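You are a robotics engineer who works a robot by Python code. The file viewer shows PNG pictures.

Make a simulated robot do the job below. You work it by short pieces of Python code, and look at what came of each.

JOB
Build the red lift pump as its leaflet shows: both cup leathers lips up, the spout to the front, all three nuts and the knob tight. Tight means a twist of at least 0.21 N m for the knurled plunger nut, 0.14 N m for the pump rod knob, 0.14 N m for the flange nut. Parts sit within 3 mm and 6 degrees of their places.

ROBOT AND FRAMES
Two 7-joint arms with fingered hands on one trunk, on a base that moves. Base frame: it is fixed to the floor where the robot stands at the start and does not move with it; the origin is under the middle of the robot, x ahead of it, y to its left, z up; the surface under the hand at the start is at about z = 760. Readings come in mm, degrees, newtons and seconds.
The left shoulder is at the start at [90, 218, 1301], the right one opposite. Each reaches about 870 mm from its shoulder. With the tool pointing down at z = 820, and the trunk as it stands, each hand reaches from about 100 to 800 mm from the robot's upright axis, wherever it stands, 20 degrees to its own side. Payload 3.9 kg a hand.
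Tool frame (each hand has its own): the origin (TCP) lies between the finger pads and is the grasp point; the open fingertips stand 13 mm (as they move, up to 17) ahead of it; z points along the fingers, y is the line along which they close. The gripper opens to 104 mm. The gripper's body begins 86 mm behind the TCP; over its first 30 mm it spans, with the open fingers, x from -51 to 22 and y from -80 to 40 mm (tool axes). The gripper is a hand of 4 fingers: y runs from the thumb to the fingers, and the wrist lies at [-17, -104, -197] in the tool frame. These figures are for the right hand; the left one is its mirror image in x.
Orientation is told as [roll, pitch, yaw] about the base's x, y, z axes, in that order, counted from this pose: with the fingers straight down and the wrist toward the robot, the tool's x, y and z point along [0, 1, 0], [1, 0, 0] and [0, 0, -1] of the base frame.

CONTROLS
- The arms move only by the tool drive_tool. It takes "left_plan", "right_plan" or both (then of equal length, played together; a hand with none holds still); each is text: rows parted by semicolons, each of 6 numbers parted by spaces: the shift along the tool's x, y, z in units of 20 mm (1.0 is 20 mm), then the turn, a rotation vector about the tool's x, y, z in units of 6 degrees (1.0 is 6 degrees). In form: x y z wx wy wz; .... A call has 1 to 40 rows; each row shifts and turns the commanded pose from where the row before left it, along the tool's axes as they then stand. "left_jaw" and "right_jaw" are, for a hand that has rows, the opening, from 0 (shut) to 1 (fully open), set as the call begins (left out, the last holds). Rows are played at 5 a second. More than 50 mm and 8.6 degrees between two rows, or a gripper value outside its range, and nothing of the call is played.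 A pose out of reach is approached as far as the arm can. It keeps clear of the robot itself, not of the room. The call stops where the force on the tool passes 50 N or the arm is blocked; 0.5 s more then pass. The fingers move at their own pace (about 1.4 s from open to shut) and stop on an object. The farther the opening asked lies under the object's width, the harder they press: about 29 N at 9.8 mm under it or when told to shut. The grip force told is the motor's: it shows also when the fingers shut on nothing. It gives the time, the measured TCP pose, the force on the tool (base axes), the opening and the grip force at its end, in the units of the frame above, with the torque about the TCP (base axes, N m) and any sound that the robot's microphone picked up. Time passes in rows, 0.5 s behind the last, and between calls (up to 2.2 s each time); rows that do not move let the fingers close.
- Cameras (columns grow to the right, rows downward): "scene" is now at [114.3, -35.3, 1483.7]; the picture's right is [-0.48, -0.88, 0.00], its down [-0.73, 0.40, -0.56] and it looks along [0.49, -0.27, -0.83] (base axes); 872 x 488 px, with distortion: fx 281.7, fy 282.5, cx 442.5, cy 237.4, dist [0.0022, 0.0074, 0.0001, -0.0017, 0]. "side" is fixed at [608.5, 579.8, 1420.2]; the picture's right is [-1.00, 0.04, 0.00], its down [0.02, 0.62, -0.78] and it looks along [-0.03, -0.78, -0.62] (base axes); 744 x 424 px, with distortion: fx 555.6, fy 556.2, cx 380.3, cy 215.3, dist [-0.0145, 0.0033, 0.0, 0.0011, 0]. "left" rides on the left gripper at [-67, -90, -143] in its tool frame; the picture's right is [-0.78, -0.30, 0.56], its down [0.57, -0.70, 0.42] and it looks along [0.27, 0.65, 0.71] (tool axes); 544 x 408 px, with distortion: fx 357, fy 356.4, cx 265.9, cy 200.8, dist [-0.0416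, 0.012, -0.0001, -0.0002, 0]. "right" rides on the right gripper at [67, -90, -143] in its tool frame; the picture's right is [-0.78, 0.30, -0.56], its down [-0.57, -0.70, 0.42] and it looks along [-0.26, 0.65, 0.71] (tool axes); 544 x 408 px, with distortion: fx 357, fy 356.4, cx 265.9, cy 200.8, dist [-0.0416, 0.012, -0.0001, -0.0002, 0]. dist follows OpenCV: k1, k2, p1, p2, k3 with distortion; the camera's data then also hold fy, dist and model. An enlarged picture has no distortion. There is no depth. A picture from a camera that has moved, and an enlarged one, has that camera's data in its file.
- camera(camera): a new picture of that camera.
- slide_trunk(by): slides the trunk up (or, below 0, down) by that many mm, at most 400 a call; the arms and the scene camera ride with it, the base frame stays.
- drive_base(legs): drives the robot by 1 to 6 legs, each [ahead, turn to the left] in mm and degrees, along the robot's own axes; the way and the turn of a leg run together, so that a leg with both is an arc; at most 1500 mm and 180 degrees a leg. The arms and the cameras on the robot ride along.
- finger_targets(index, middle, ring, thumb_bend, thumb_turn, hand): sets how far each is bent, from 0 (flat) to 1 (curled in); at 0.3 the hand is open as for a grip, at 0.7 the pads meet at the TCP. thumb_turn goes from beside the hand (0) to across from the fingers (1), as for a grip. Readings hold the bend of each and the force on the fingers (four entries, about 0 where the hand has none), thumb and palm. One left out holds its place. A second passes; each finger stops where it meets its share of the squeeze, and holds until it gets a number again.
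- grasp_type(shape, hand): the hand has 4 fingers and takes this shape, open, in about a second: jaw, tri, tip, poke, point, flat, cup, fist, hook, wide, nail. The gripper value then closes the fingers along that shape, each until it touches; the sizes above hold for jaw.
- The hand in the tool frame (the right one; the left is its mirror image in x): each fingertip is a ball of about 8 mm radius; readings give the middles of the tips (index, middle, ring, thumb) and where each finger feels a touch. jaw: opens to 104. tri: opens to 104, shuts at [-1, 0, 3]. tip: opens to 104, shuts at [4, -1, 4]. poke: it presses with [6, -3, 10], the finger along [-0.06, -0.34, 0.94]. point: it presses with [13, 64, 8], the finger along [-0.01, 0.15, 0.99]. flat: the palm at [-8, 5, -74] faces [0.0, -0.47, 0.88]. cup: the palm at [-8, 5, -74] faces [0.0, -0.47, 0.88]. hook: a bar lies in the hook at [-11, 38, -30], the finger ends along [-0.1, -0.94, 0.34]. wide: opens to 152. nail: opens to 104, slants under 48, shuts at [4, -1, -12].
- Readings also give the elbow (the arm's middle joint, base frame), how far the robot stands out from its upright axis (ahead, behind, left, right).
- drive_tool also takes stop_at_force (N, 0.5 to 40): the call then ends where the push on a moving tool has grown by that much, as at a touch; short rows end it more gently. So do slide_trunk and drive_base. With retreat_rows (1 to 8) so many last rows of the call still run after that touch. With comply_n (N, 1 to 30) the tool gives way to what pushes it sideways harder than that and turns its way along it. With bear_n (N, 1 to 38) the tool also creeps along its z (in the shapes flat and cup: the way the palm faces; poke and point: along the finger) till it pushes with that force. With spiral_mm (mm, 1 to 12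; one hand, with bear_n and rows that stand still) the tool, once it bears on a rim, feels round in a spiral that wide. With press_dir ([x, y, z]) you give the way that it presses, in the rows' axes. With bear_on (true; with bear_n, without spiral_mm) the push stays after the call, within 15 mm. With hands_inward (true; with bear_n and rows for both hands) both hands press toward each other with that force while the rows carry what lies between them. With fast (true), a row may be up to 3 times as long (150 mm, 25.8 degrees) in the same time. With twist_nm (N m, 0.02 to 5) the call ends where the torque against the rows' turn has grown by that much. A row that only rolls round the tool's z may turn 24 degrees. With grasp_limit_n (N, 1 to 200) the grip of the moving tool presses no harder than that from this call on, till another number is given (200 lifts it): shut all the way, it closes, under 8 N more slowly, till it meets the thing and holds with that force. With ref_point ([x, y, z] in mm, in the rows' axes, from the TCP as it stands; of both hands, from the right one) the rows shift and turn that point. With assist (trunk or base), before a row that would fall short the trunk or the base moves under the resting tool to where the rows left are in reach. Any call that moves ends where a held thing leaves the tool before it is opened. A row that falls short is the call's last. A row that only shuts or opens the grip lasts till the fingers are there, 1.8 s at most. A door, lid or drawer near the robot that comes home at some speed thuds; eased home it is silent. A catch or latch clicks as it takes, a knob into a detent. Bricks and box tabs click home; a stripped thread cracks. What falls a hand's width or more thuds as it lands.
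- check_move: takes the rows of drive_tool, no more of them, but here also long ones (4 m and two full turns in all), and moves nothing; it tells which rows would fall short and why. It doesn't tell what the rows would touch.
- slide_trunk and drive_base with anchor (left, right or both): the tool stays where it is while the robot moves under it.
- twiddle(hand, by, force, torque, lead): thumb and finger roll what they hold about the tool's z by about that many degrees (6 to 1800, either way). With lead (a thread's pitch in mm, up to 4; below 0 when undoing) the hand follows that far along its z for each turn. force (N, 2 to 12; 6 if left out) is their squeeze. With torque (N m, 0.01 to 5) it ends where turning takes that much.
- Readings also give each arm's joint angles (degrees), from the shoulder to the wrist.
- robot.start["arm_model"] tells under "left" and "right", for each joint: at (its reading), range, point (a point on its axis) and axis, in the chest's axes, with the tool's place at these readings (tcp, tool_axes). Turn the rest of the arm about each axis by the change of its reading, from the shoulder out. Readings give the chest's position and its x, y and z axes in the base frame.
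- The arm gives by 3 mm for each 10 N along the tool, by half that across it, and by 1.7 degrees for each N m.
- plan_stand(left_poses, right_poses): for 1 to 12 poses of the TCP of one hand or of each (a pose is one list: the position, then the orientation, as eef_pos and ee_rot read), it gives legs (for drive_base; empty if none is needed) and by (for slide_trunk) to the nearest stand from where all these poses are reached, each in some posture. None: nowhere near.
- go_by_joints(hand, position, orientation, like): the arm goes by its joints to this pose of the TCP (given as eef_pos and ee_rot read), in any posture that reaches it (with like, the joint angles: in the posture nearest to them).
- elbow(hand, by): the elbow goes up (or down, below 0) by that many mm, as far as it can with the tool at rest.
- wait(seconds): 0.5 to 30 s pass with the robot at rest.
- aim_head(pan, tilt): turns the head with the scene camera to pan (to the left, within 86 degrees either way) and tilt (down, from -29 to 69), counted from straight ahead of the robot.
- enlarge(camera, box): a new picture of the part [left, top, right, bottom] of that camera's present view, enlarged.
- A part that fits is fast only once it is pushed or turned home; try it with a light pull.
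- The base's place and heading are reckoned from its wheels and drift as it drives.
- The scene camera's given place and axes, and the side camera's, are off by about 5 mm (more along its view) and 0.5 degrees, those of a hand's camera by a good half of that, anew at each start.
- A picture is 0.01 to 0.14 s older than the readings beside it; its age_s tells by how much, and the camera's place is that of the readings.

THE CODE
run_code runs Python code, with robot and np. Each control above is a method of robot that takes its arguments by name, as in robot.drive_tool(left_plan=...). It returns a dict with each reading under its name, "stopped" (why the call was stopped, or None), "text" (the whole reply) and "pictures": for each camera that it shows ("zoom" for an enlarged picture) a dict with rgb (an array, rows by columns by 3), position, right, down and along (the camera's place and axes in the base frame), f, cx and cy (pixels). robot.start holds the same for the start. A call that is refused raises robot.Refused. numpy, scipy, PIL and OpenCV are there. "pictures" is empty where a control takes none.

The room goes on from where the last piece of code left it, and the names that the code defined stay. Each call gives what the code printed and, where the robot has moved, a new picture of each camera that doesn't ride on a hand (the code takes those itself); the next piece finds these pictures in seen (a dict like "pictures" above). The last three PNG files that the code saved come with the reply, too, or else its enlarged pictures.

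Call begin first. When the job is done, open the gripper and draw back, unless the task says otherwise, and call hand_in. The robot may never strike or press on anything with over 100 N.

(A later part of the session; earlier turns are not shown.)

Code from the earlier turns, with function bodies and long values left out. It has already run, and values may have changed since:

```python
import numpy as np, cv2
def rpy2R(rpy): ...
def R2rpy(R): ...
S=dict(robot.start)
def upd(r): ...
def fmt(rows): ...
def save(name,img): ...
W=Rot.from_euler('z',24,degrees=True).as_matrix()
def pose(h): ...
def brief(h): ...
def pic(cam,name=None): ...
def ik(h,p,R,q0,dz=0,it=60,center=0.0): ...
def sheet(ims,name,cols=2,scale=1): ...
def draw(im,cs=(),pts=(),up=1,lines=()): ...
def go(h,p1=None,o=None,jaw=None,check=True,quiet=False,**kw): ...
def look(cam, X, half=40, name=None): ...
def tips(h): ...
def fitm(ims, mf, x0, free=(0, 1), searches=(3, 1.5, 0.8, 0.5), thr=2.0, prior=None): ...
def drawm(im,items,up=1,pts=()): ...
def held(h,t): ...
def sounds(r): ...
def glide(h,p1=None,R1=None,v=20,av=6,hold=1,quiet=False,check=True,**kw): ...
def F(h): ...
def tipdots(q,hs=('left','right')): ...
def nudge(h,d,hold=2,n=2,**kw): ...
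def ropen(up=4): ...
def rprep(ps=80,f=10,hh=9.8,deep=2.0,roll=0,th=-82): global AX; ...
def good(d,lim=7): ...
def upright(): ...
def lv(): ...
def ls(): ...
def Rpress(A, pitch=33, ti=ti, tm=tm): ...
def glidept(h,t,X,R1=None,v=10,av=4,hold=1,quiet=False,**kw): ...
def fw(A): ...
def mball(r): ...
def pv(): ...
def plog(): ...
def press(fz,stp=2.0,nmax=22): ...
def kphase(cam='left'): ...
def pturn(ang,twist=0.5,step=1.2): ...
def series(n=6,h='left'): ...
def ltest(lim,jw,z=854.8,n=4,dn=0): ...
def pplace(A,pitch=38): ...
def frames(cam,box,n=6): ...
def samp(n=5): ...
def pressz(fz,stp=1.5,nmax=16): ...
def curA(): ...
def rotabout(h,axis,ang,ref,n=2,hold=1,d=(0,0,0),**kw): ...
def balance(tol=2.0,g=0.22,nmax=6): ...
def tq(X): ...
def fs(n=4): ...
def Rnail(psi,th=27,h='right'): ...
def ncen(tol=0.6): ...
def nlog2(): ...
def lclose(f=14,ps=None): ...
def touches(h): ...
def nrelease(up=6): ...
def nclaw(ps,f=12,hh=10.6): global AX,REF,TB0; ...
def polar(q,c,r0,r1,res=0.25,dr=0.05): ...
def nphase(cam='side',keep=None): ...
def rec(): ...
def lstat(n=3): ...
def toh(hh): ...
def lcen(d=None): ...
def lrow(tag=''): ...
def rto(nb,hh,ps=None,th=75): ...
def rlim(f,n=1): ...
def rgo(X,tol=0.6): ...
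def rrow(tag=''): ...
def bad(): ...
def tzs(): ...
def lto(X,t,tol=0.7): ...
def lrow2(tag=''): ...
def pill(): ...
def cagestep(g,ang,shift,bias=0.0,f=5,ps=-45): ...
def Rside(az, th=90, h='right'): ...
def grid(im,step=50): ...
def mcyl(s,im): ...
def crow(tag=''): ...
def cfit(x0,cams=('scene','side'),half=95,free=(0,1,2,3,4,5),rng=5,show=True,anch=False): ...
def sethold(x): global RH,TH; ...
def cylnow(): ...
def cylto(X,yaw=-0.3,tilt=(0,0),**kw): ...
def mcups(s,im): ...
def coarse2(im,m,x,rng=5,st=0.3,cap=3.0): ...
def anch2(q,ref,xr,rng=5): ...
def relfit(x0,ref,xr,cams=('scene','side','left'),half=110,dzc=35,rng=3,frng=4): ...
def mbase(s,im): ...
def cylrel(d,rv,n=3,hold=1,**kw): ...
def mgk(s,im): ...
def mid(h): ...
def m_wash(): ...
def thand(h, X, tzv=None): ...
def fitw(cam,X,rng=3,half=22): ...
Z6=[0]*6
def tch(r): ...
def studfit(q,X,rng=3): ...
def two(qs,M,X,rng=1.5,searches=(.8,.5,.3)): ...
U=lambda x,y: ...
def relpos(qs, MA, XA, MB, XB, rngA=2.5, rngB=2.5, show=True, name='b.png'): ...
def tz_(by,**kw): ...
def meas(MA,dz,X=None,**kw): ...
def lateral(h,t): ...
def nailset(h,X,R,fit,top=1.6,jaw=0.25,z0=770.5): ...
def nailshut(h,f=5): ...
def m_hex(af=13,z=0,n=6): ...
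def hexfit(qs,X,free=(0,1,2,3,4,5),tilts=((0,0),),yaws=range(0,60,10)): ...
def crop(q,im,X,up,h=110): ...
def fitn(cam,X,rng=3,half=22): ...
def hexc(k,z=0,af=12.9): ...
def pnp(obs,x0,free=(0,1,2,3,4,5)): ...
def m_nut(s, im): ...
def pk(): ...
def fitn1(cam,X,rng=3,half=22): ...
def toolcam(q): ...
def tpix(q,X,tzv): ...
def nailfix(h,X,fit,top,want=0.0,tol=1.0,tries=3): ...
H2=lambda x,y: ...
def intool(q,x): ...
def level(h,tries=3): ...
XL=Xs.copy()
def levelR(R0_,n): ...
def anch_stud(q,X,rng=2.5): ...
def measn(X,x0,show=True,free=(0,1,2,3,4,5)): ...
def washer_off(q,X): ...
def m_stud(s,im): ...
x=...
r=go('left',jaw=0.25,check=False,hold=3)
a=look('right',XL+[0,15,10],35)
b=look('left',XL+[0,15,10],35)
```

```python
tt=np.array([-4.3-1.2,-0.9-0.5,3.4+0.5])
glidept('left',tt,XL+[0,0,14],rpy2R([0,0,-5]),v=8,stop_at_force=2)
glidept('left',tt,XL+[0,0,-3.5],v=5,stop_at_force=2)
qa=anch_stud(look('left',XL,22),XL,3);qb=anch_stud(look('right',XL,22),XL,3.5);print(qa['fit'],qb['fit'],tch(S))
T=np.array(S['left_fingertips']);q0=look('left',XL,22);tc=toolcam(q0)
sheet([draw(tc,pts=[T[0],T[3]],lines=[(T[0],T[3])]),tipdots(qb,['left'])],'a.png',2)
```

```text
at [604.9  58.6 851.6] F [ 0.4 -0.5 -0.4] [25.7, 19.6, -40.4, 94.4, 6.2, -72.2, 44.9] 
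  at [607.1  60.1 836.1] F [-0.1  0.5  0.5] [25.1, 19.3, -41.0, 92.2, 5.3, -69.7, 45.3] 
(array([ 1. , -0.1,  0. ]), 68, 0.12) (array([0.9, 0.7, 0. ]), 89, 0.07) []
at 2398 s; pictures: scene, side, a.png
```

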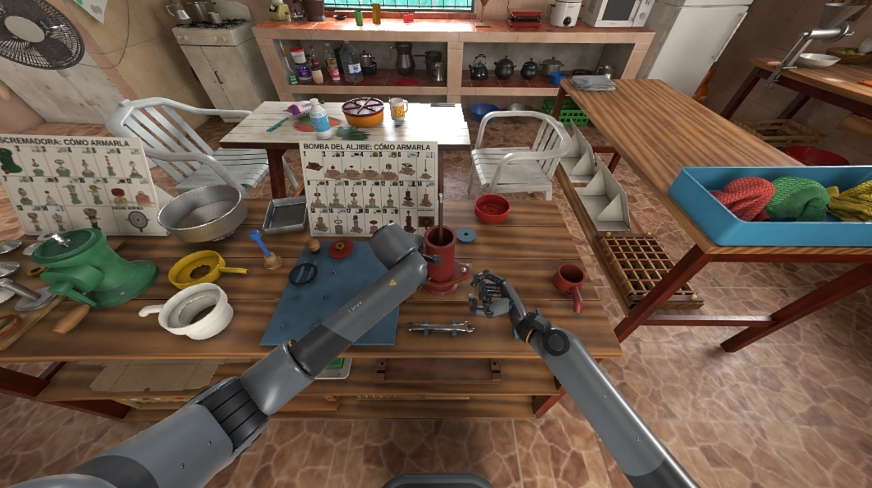

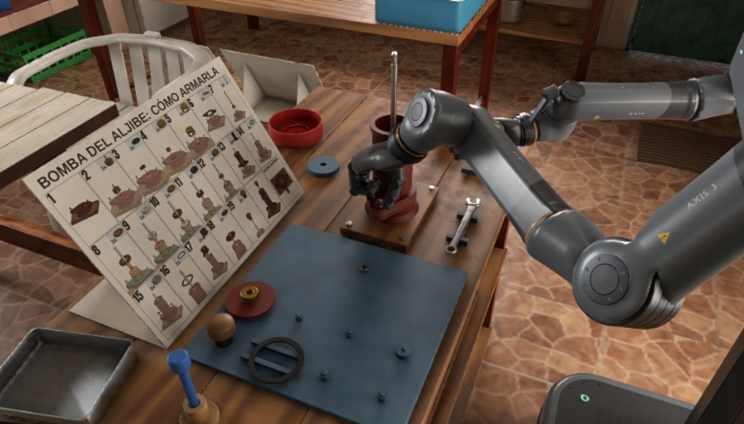

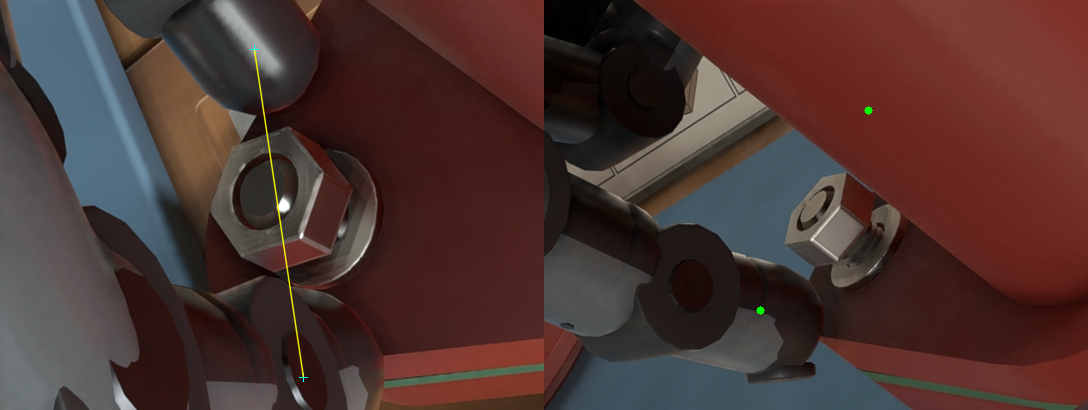

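```python
def twd(h,by,**kw):
    r=upd(robot.twiddle(hand=h,by=by,**kw));sounds(r)
    keys=[k for k in r if k not in('text','pictures') and not k.startswith(('left_','right_','chest','trunk','robot','stands','head','clock'))]
    print({k:r[k] for k in keys});brief(h);return r
def nutobs(X,cam,z0,yaw0=None,show=False):
    # height and turn of a nut on its stud, from one camera
    q=anch_stud(look(cam,X+[0,0,-5],16),X,3.5);best=None
    for yw in (range(0,60,10) if yaw0 is None else [yaw0]):
        for dz in (-1,0,1):
            x0=np.r_[X+[0,0,z0+dz*0.8],0,0,yw];m_nut.x=x0
            x,n,m=fitm([q],m_nut,x0,free=(2,5),searches=(1.0,.6,.4));n=n/len(m_nut(0,q))
            if best is None or n>best[1]: best=(x,n,m)
    x=best[0];m_nut.x=x;print('  nut top',(x[2]-X[2]).round(2),'yaw',(x[5]%60).round(1),round(best[1],2),q['fit'])
    return x,drawm(q,[(m_nut,x),(m_stud,X)])
x,im0=nutobs(XL,'right',-0.45)
r=twd('left',90)
x,im1=nutobs(XL,'right',-0.7)
a=look('left',XL,22)
sheet([im0,im1,a['rgb']],'a.png',3);print(S['left_fingertips'],S['left_gripper_width'])
```

```text
nut top -0.46 yaw 40.7 0.96 (array([0.9, 0.6, 0. ]), 90, 0.06)
{'stopped': 'the grip shut on nothing', 'stops so far': '4, the hardest at 91 N', 'fingers rolled': 41.0, 'strokes': 1}
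left p [609.2  65.2 849.8] rpy [ -1.1  -1.8 -17.6] F [ 0.2  0.5 -0.7] T [0.02 0.01 0.02] w 0.0 gf 9.3 ff [0.0, 0.0, 0.0, 0.0, 0.1, 0.0] stop: the grip shut on nothing
  nut top -0.62 yaw 1.4 0.78 (array([1.2, 0.7, 0. ]), 77, 0.06)
[[-6.6, 2.4, 4.5], [10.9, -3.0, -46.9], [30.1, -7.1, -55.2], [1.2, -7.8, 3.8]] 0.0
at 2411 s; pictures: scene, side, a.png
```

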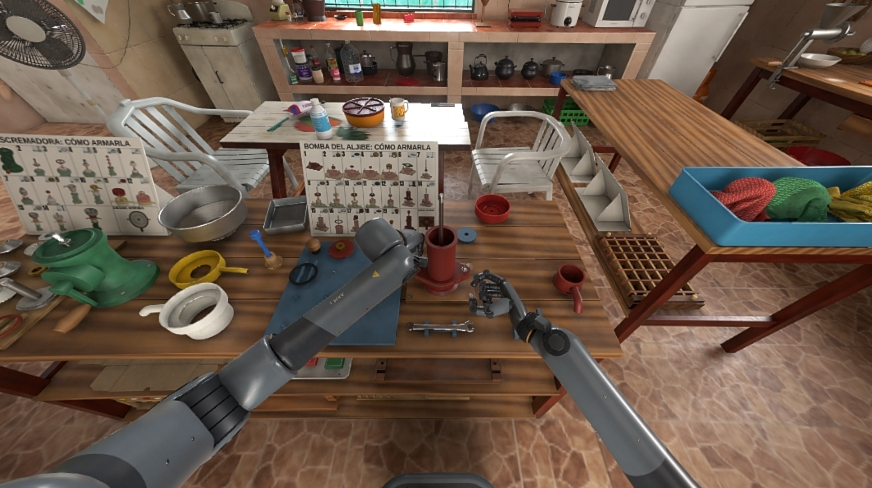

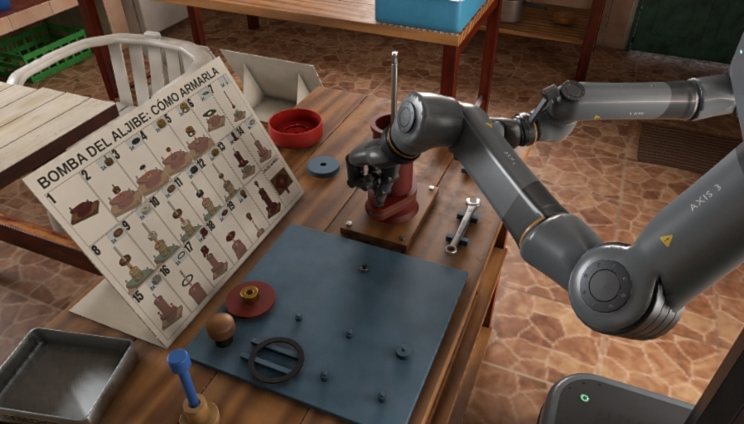

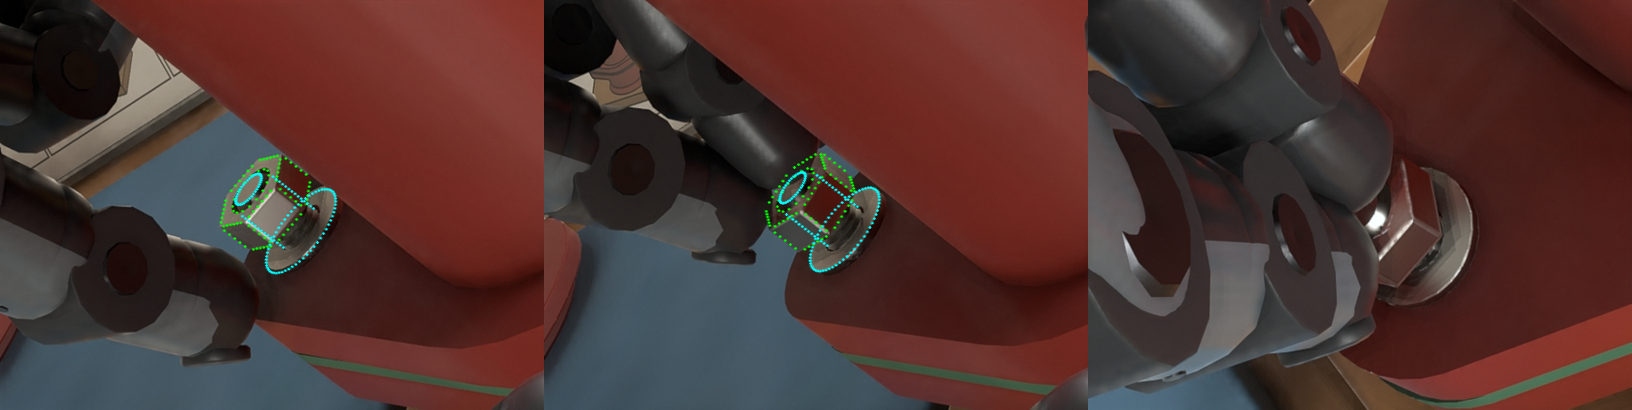

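```python
nudge('left',[0,8,12],n=2,hold=0,stop_at_force=4)
glide('left',XL+[0,38,35],[0,0,-3],v=10,av=4)
upd(robot.grasp_type(shape='nail',hand='left'))
go('left',jaw=0.2,check=False,hold=5,quiet=True);print(S['left_fingertips'],S['left_gripper_width'])
tg={'left':np.array([-5.3,-3.5,-12.0]),'right':np.array([4.0,-2.7,-12.4])}
def Rn(h,psi,th=25):
    sg=-1 if h=='left' else 1;e=np.array([sg*8.3,25.2,1.0]);e/=np.linalg.norm(e)
    u=np.array([sg*np.sin(np.radians(th)),0,-np.cos(np.radians(th))]);u-=e*(u@e);u/=np.linalg.norm(u)
    E=fw(psi);Uu=np.array([0,0,1.]);return np.c_[E,Uu,np.cross(E,Uu)]@np.c_[e,u,np.cross(e,u)].T
HP=np.array([[x_,y_,z_] for x_,y_,z_ in [(-19,20,-12),(-19,42,-18),(-21,50,-45),(-25,40,-70),(-25,20,-86),(-22,40,-86),(-22,-80,-86),(-22,40,-116),(-22,0,-116),(-22,-80,-116),(-12,-25,-10),(-12,-45,-12),(-16,-55,-40),(-22,-60,-70),(-85,-75,-128),(-52,-75,-128),(-85,-105,-128)]],float)
for psi in (30,20,0,-20,-40,-50):
    R=Rn('left',psi);Pp=XL+[0,0,-4]+(HP-tg['left'])@R.T;rr=np.hypot(Pp[:,0]-605.7,Pp[:,1]+3.9)-np.where(Pp[:,2]>945,39.75,36)
    q_,e,m,_=ik('left',XL-R@tg['left'],R,S['left_joint angles']);print(psi,R2rpy(R).round(0),'clear',rr.min().round(1),rr.argmin(),q_.round(0),round(m))
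save('a.png',look('right',XL,20)['rgb'])
```

```text
left p [607.   96.2 873.1] rpy [ 0.1  0.  -2.6] F [-0.1  0.4  0.6] T [-0.    0.01  0.02] w 0.0 gf 4.8 ff [0.0, 0.0, 0.1, 0.0, 0.0, 0.1] stop: None
[[-8.6, 16.6, -11.7], [10.9, -3.0, -46.9], [30.1, -7.7, -54.2], [-1.1, -19.0, -13.3]] 21.0
30 [-23.   5.  48.] clear -20.5 14 [ 16.   3. -33.  87. -20. -75.  96.] 26
20 [-23.   5.  38.] clear -9.6 14 [ 16.   7. -33.  89. -13. -71.  86.] 30
0 [-23.   5.  18.] clear 11.5 14 [ 17.  13. -32.  92.   4. -64.  66.] 36
-20 [-23.   5.  -2.] clear 19.0 0 [ 21.  19. -31.  91.  26. -60.  43.] 42
-40 [-23.   5. -22.] clear 10.0 0 [ 28.  24. -32.  85.  48. -60.  19.] 47
-50 [-23.   5. -32.] clear 6.2 0 [ 33.  25. -33.  81.  58. -62.   6.] 48
at 2420 s; pictures: scene, side, a.png
```

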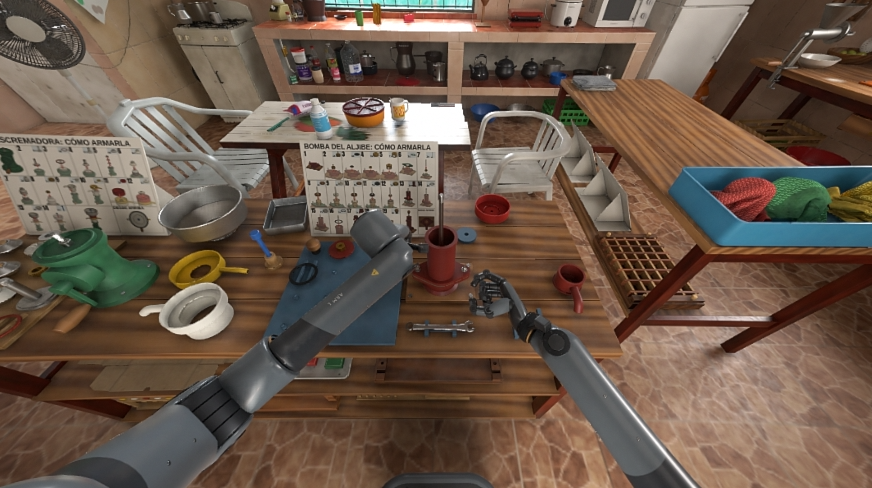

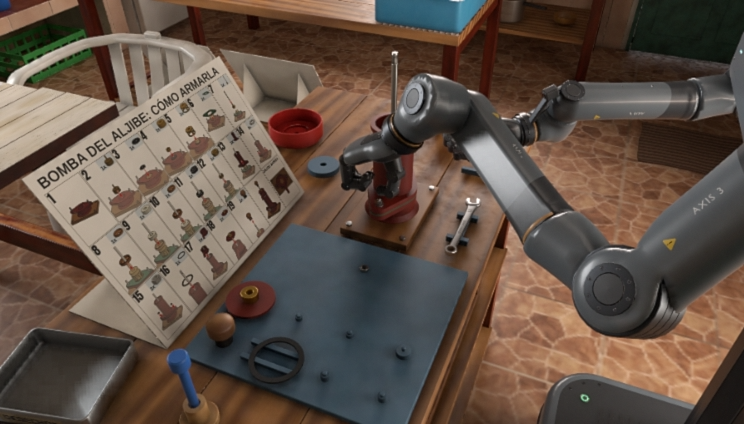

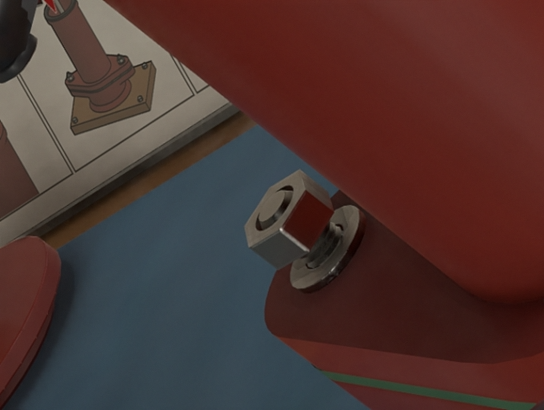

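```python
TH_=29
glidept('left',tg['left'],XL+[0,0,14],Rn('left',-20,TH_),v=8,av=4,stop_at_force=3)
r=glidept('left',tg['left'],XL+[0,0,14],Rn('left',-48,TH_),v=8,av=4,stop_at_force=3)
a=look('scene',XL+[0,0,60],60)
r=glidept('left',tg['left'],XL+[0,0,14],Rn('left',12,TH_),v=8,av=4,stop_at_force=3)
b=look('scene',XL+[0,0,90],60);c=look('side',XL+[-30,-30,110],70);d=pic('right')
sheet([a['rgb'],b['rgb'],c['rgb'],d['rgb']],'a.png',2)
```

```text
at [605.4  59.3 851.6] F [ 0.1 -0.6  0. ] [20.6, 18.7, -28.0, 92.5, 29.6, -61.6, 41.0] 
  at [603.9  58.2 852.2] F [ 0.1  0.2 -0.5] [31.4, 22.9, -28.4, 81.2, 57.8, -65.7, 7.7] 
  at [607.1  61.8 851. ] F [ 0.1 -0.1 -0.3] [15.4, 11.4, -31.7, 94.0, -2.8, -66.7, 78.6]
at 2431 s; pictures: scene, side, a.png
```

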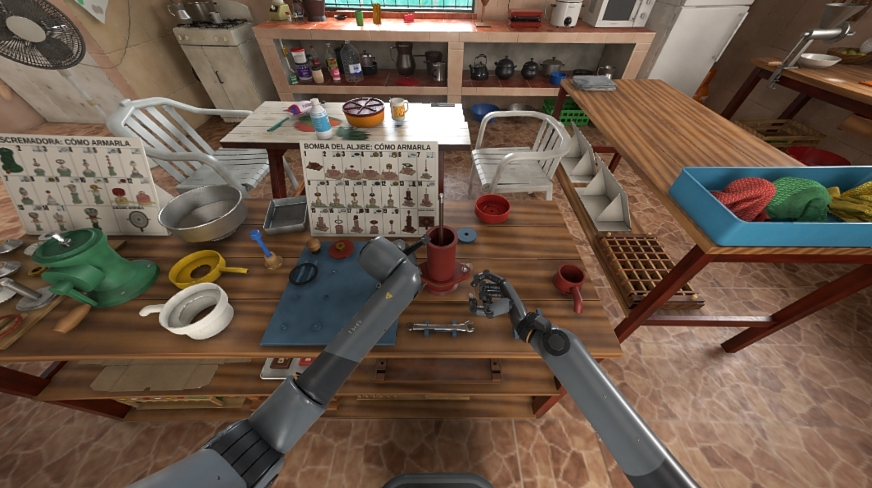

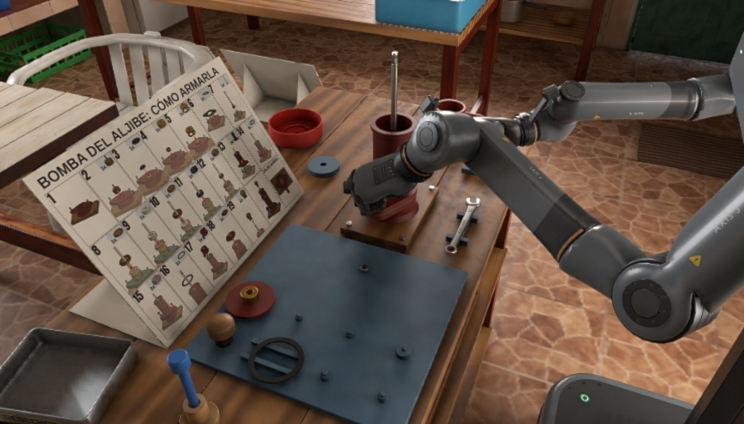

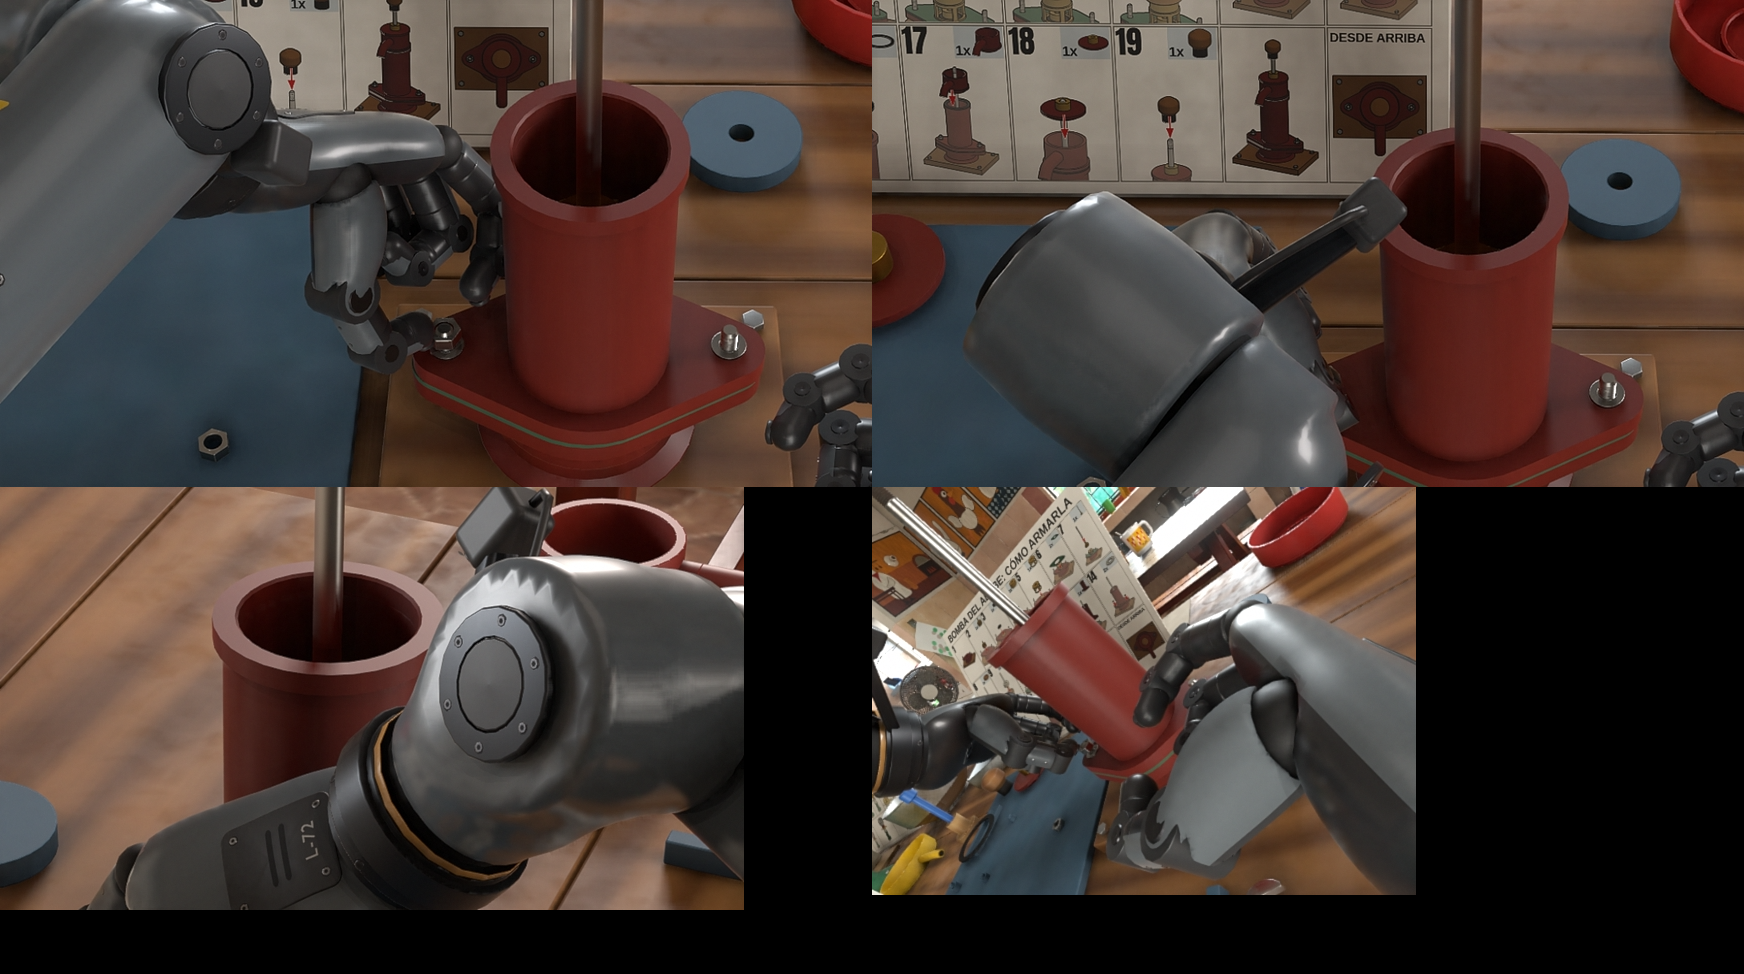

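```python
SG={'left':1,'right':-1}
def psin(h):
    e=pose(h)[1]@np.array([-SG[h]*8.3,25.2,1.0]);return np.degrees(np.arctan2(e[1],e[0]))
def gripoff(h,X):
    q=look(h,X+[0,0,-3],20);q2=anch_stud(q,X,3.5);sh=q2['position']-q['position']
    return q['tcp']+sh+q['R']@tg[h]-X,q2
def spin(h,ang,d=(0,0,0),av=7.5,hold=1,**kw):
    n=int(np.ceil(abs(ang)/av));r=rotabout(h,[0,0,1],ang,tg[h],n=n,hold=hold,d=d,**kw);sounds(r);return r
def jawto(h,w,f=None,hold=1):
    kw={} if f is None else dict(grasp_limit_n=f)
    r=upd(robot.drive_tool(**{h+'_plan':fmt([Z6]*hold),h+'_jaw':w},**kw));sounds(r);return r
def Tz(h):
    p,R=pose(h);T=W@np.array(S[h+'_torque']);Fv=F(h);return T[2]+np.cross((p-held(h,tg[h]))/1000,Fv)[2]
glidept('left',tg['left'],XL+[0,0,8],Rn('left',1.4,TH_),v=6,av=4,stop_at_force=3)
glidept('left',tg['left'],XL+[0,0,-2.5],v=4,stop_at_force=2)
o,q=gripoff('left',XL);print(o,q['fit'])
nudge('left',[-o[0],-o[1],0],hold=1);o,q=gripoff('left',XL);print(o,q['fit'])
r=jawto('left',0.0,6,2);brief('left');print(tch(r))
a=look('left',XL,20)
r=spin('left',-48-psin('left'),av=5,twist_nm=0.1);brief('left');print(tch(r),psin('left'))
b=look('left',XL,20)
r=jawto('left',0.2,None,2)
x,im=nutobs(XL,'right',-0.8)
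sheet([drawm(q,[(m_stud,XL)]),a['rgb'],b['rgb'],im],'a.png',2)
```

```text
at [606.7  59.6 846.8] F [-0.3  0.3 -0.4] [16.9, 15.8, -32.4, 94.3, 7.5, -62.8, 69.4] 
  at [604.4  57.4 837.5] F [ 0.1 -1.   0.1] [16.3, 15.5, -32.8, 93.2, 6.9, -61.3, 69.6] 
[-3.31 -0.41 -0.93] (array([ 1.9, -0.6,  0. ]), 86, 0.08)
[ 0.66 -0.36 -0.38] (array([ 1.6, -0.6,  0. ]), 76, 0.07)
left p [611.1  57.  823.9] rpy [-26.9   6.4  18.7] F [-0.1 -0.6  0.7] T [-0.02 -0.03 -0.04] w 6.4 gf 3.2 ff [3.5, 0.1, 0.0, 0.0, 3.4, 0.1] stop: None
['left_touch: [[-6.2, 1.7, -11.9], -, -, [-1.5, -11.0, -11.7]]']
left p [608.3  56.1 824.1] rpy [-26.9   6.4 -30.9] F [-0.9 -0.3  1.9] T [ 0.04 -0.02 -0.01] w 6.0 gf 3.2 ff [3.9, 0.0, 0.1, 0.1, 4.6, 0.0] stop: None
['left_touch: [[-5.9, 2.1, -12.1], -, -, [-1.6, -10.5, -12.7]]'] -48.10713812656348
  nut top -0.77 yaw 13.8 0.84 (array([1.1, 0.6, 0. ]), 78, 0.08)
at 2440 s; pictures: scene, side, a.png
```

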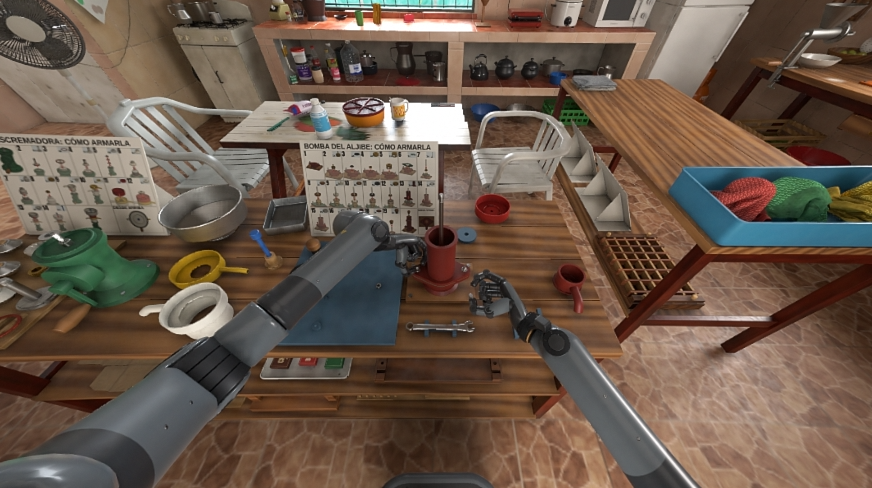

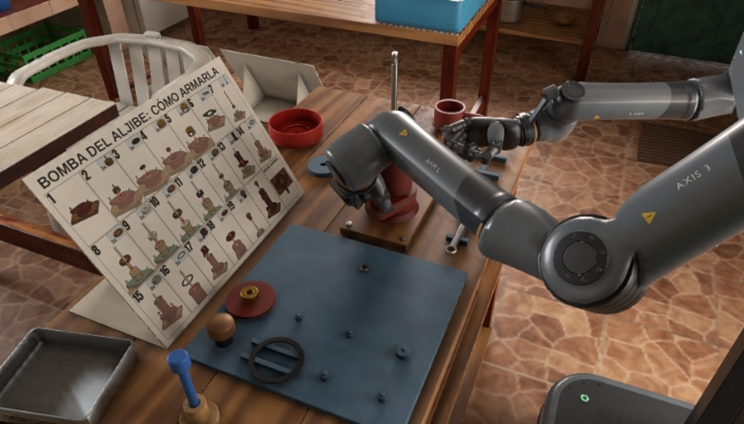

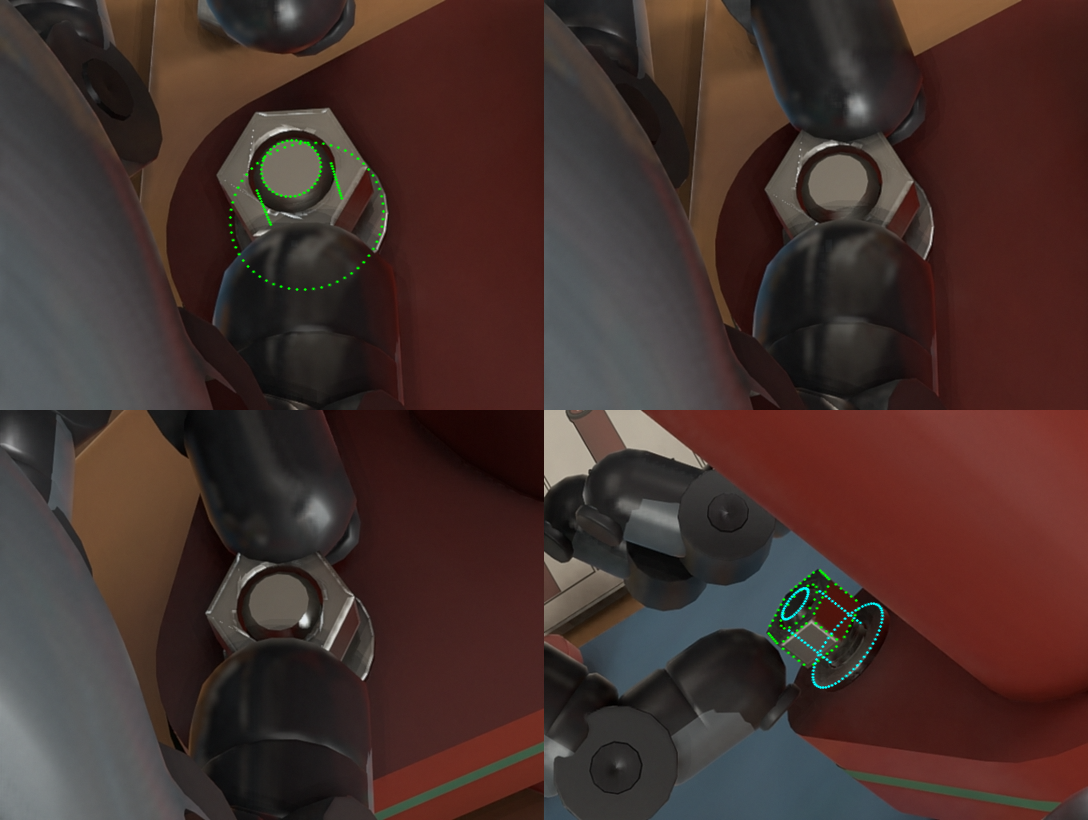

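```python
tg['left']=np.array([-5.0,-2.8,-12.0])
def stroke(h,X,zg,a0=12,a1=-48,f=6,tw=0.1,fix=True):
    # a0, a1: pinch line's heading at start and end (clockwise)
    jawto(h,0.27,None,1)
    r=spin(h,a0-psin(h),stop_at_force=4,av=8)
    if r.get('stopped'): print('  return stopped',r['stopped'][:80]);return 'blocked'
    o,q=gripoff(h,X) if fix else (np.zeros(3),None)
    dz=zg-(held(h,tg[h])[2]*0.5+(X[2]+o[2])*0.5)
    if np.hypot(o[0],o[1])>4: print('  odd offset',o);o[:2]=0
    d=np.array([-o[0]*0.7,-o[1]*0.7,np.clip(dz*0.5,-1,1)])
    if np.linalg.norm(d)>0.5: nudge(h,d,n=1,hold=0)
    r=jawto(h,0.0,f,2);ff=S[h+'_finger forces'];w0=S[h+'_gripper_width'];t0=tch(r)
    r=spin(h,a1-psin(h),av=6,twist_nm=tw)
    print('off',o.round(1),'w',w0,S[h+'_gripper_width'],'ff',ff[0],ff[4],'psi',round(psin(h),1),'F',F(h).round(1),'Tz',round(Tz(h),3),'z',held(h,tg[h])[2].round(1),(r.get('stopped') or '')[:70])
    return r.get('stopped')
zt=-0.77
for k in range(5):
    s=stroke('left',XL,max(834.3,XL[2]+zt-2.2))
    if s: break
    zt-=0.2
jawto('left',0.27,None,1)
x,im=nutobs(XL,'right',zt);zt=x[2]-XL[2]
sheet([im,look('left',XL,20)['rgb']],'a.png',2)
```

```text
off [ 1.1  1.  -1.5] w 7.3 5.9 ff 5.0 3.3 psi -47.8 F [ 0.1 -0.3  0. ] Tz 0.03 z 835.7 
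off [-0.2 -0.1 -2.6] w 7.2 6.3 ff 5.3 4.3 psi -48.1 F [-2.  -0.2 -0.4] Tz -0.003 z 835.7 
off [ 0.5  0.1 -2.9] w 7.5 3.3 ff 5.3 4.7 psi -48.0 F [-2.1 -1.3 -0.2] Tz 0.016 z 835.6 
off [-1.6 -1.1 -1.6] w 2.3 1.9 ff 3.7 3.3 psi -48.3 F [-3.2 -1.3  2.1] Tz 0.065 z 834.5 
off [-0.3 -1.  -2.2] w 9.3 2.6 ff 4.0 2.1 psi -47.8 F [-0.9 -3.1  2.7] Tz 0.046 z 834.6 
  nut top -1.52 yaw 16.9 0.66 (array([1.4, 0.6, 0. ]), 68, 0.12)
at 2484 s; pictures: scene, side, a.png
```

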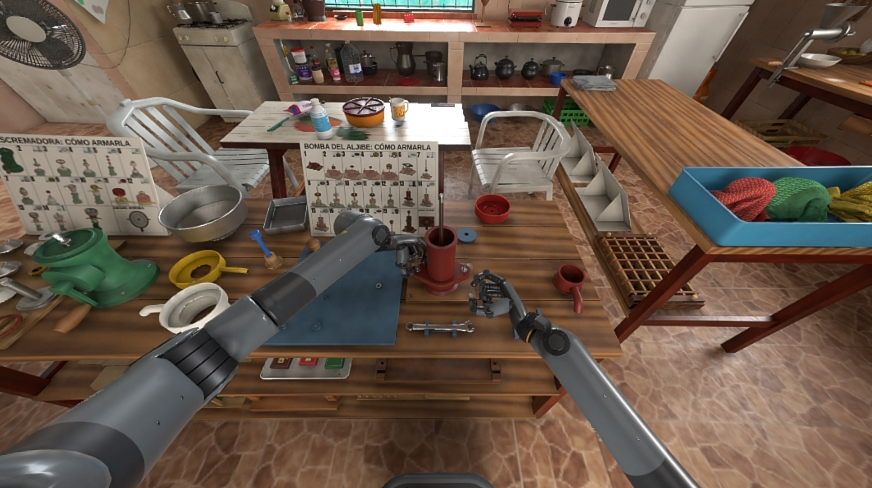

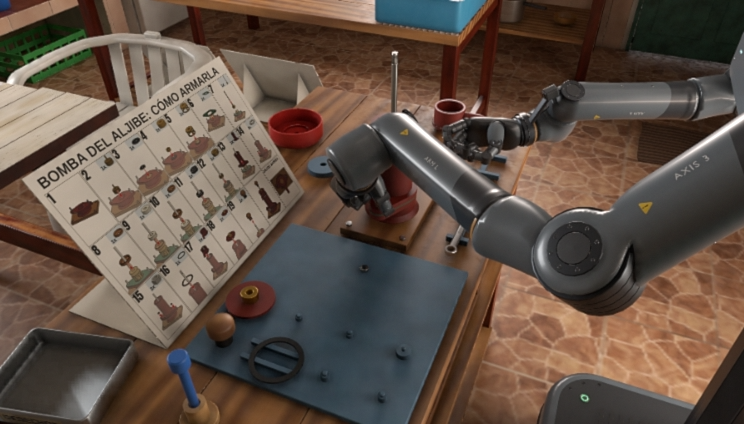

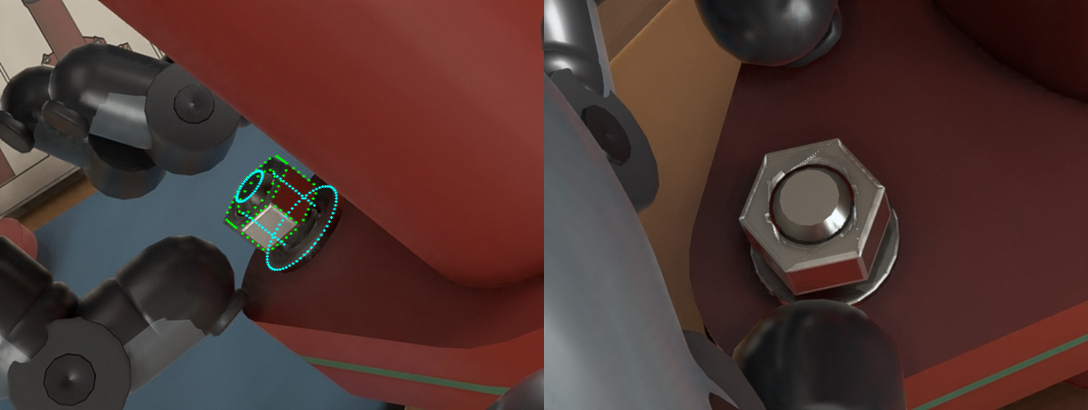

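```python
spin('left',-18-psin('left'),stop_at_force=4)
o,q=gripoff('left',XL);print(o)
z0=S['chest position'][2]
for k in range(8):
    tz_(-1);upd(robot.wait(seconds=0.5));print(k+1,held('left',tg['left'])[2].round(1),F('left').round(1),S['left_finger forces'],tch(S))
    if F('left')[2]>0.8 or max(S['left_finger forces'])>0.6: break
o,q=gripoff('left',XL);print(o)
b=look('right',XL+[-8,0,-5],22)
sheet([tipdots(b,['left']),drawm(q,[(m_stud,XL)])],'a.png',2)
```

```text
[ 1.13  0.05 -4.5 ]
1 833.1 [-0.6  0.2  1.4] [0.1, 0.0, 0.0, 0.1, 0.2, 0.0] []
[ 0.79  0.22 -4.88]
at 2486 s; pictures: scene, side, a.png
```

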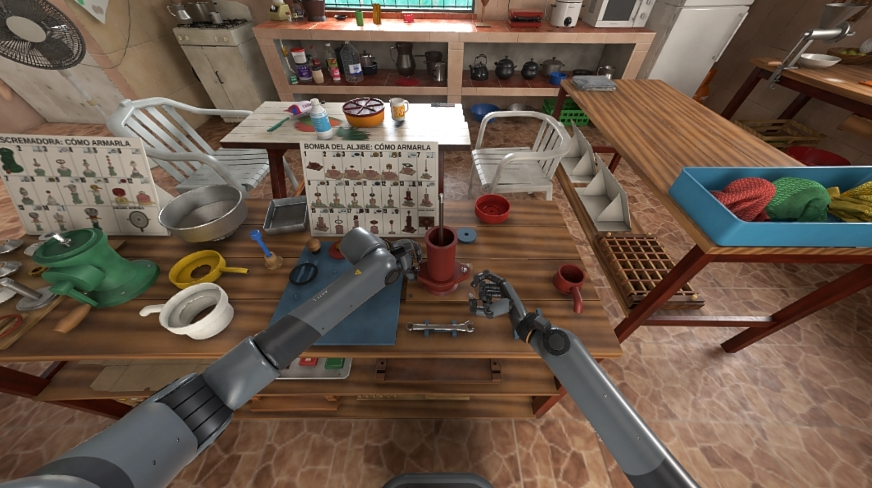

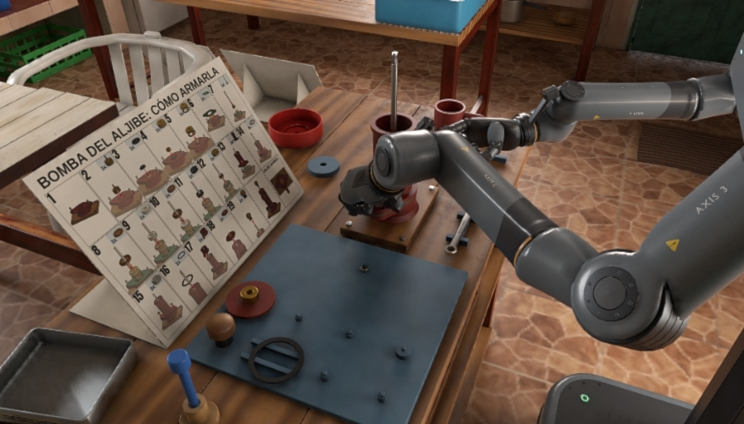

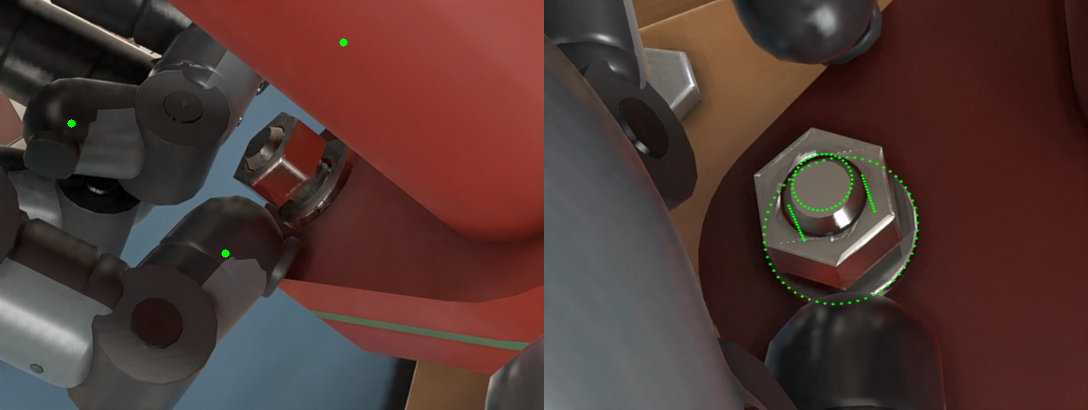

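```python
for k in range(6):
    tz_(-1);upd(robot.wait(seconds=1));print(k+1,held('left',tg['left'])[2].round(1),F('left').round(1),S['left_finger forces'],tch(S))
    if tch(S) or F('left')[2]>2: break
o,q=gripoff('left',XL);print(o)
b=look('right',XL+[-8,0,-5],22)
sheet([tipdots(b,['left']),drawm(q,[(m_stud,XL)])],'a.png',2);print(tips('left').round(1))
```

```text
1 833.3 [-0.5  0.3  2.4] [0.0, 0.1, 0.0, 0.0, 0.0, 0.0] []
[ 0.77  0.25 -5.61]
[[632.3  53.5 831.6]
 [612.   86.9 856.6]
 [607.1 107.9 856.5]
 [588.4  61.9 835.1]]
at 2488 s; pictures: scene, side, a.png
```

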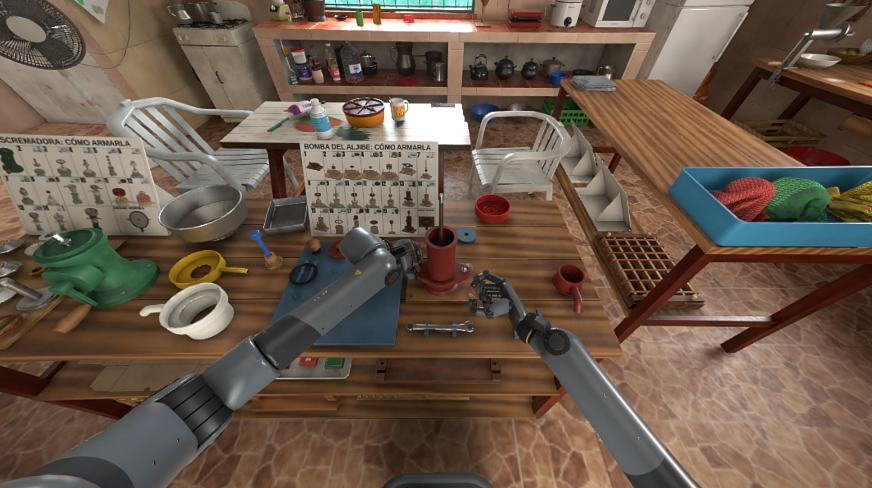

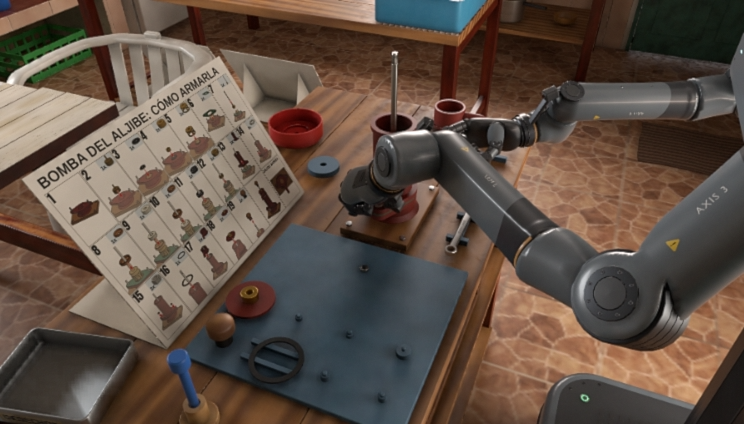

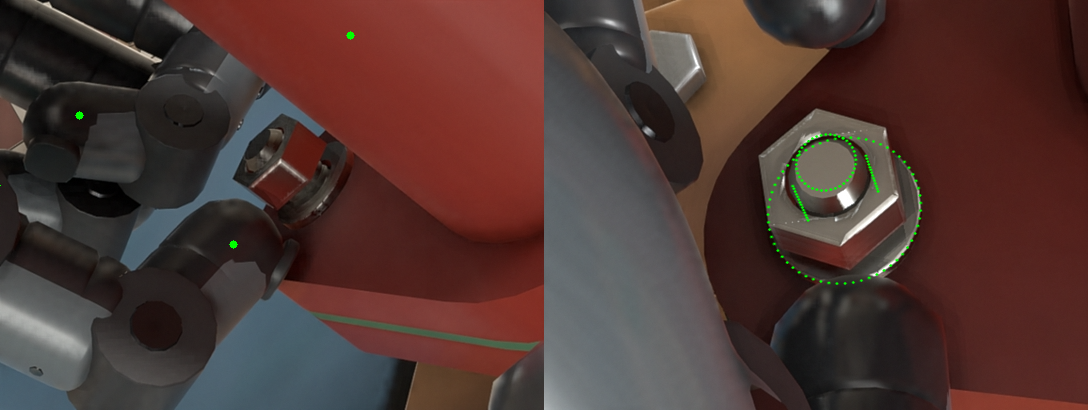

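```python
def rd(h,s=1.5):
    upd(robot.wait(seconds=s));print(' z',held(h,tg[h])[2].round(1),'chest',S['chest position'][2],'F',F(h).round(2),'T',(W@np.array(S[h+'_torque'])).round(2),S[h+'_finger forces'],tch(S))
rd('left');tz_(3);rd('left');tz_(3);rd('left');tz_(-6);rd('left');tz_(-1);rd('left')
b=look('right',XL+[-8,0,-5],22);save('a.png',b['rgb'])
```

```text
z 833.3 chest 1233.9 F [-0.45 -0.02  2.37] T [-0.    0.03  0.04] [0.1, 0.1, 0.0, 0.1, 0.0, 0.0] []
 z 835.8 chest 1233.1 F [-0.08  0.36  0.  ] T [0.03 0.01 0.01] [0.0, 0.1, 0.0, 0.0, 0.0, 0.0] []
 z 838.3 chest 1237.1 F [-0.   -0.07 -0.12] T [ 0.03 -0.02 -0.03] [0.1, 0.0, 0.0, 0.1, 0.0, 0.0] []
 z 831.4 chest 1232.4 F [-0.65  0.19  2.76] T [ 0.01  0.03 -0.01] [0.0, 0.0, 0.0, 0.0, 0.0, 0.1] []
 z 832.3 chest 1232.4 F [-0.45  0.79  4.7 ] T [0.09 0.04 0.01] [0.2, 0.0, 0.0, 0.0, 0.7, 0.0] ['left_touch: [-, -, -, [3.8, -15.7, -6.0]]']
at 2498 s; pictures: scene, side, a.png
```

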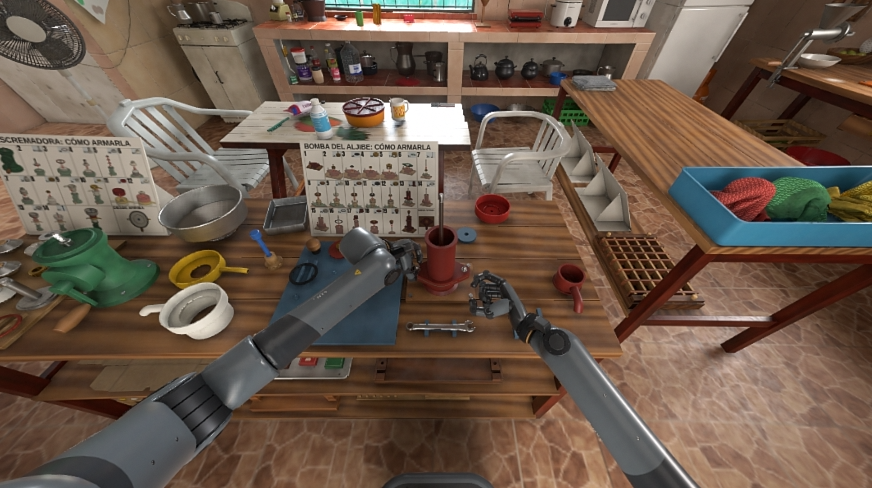

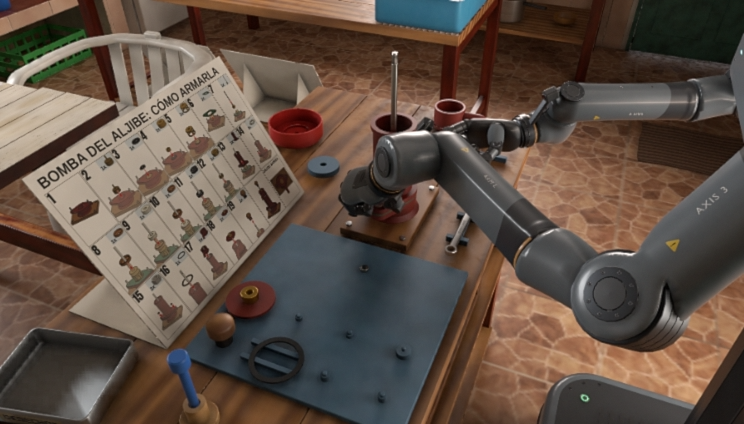

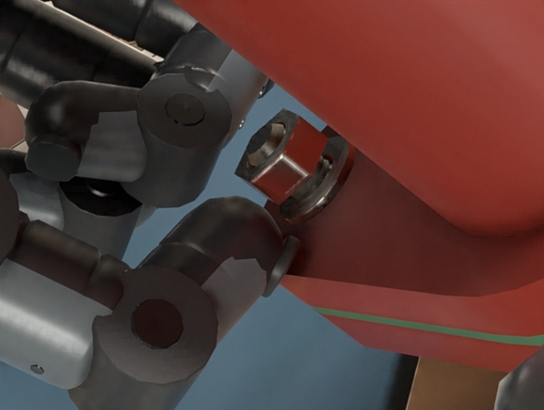

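```python
a=look('side',XL+[0,30,20],70);b=look('scene',XL+[0,20,30],60);c=pic('right');d=look('left',XL+[20,-5,0],45)
sheet([a['rgb'],b['rgb'],c['rgb'],d['rgb']],'a.png',2)
tz_(2.5);rd('left',1)
```

```text
z 832.7 chest 1232.4 F [-0.05 -0.11  0.32] T [-0.01 -0.02 -0.02] [0.0, 0.0, 0.1, 0.0, 0.1, 0.0] []
at 2500 s; pictures: scene, side, a.png
```

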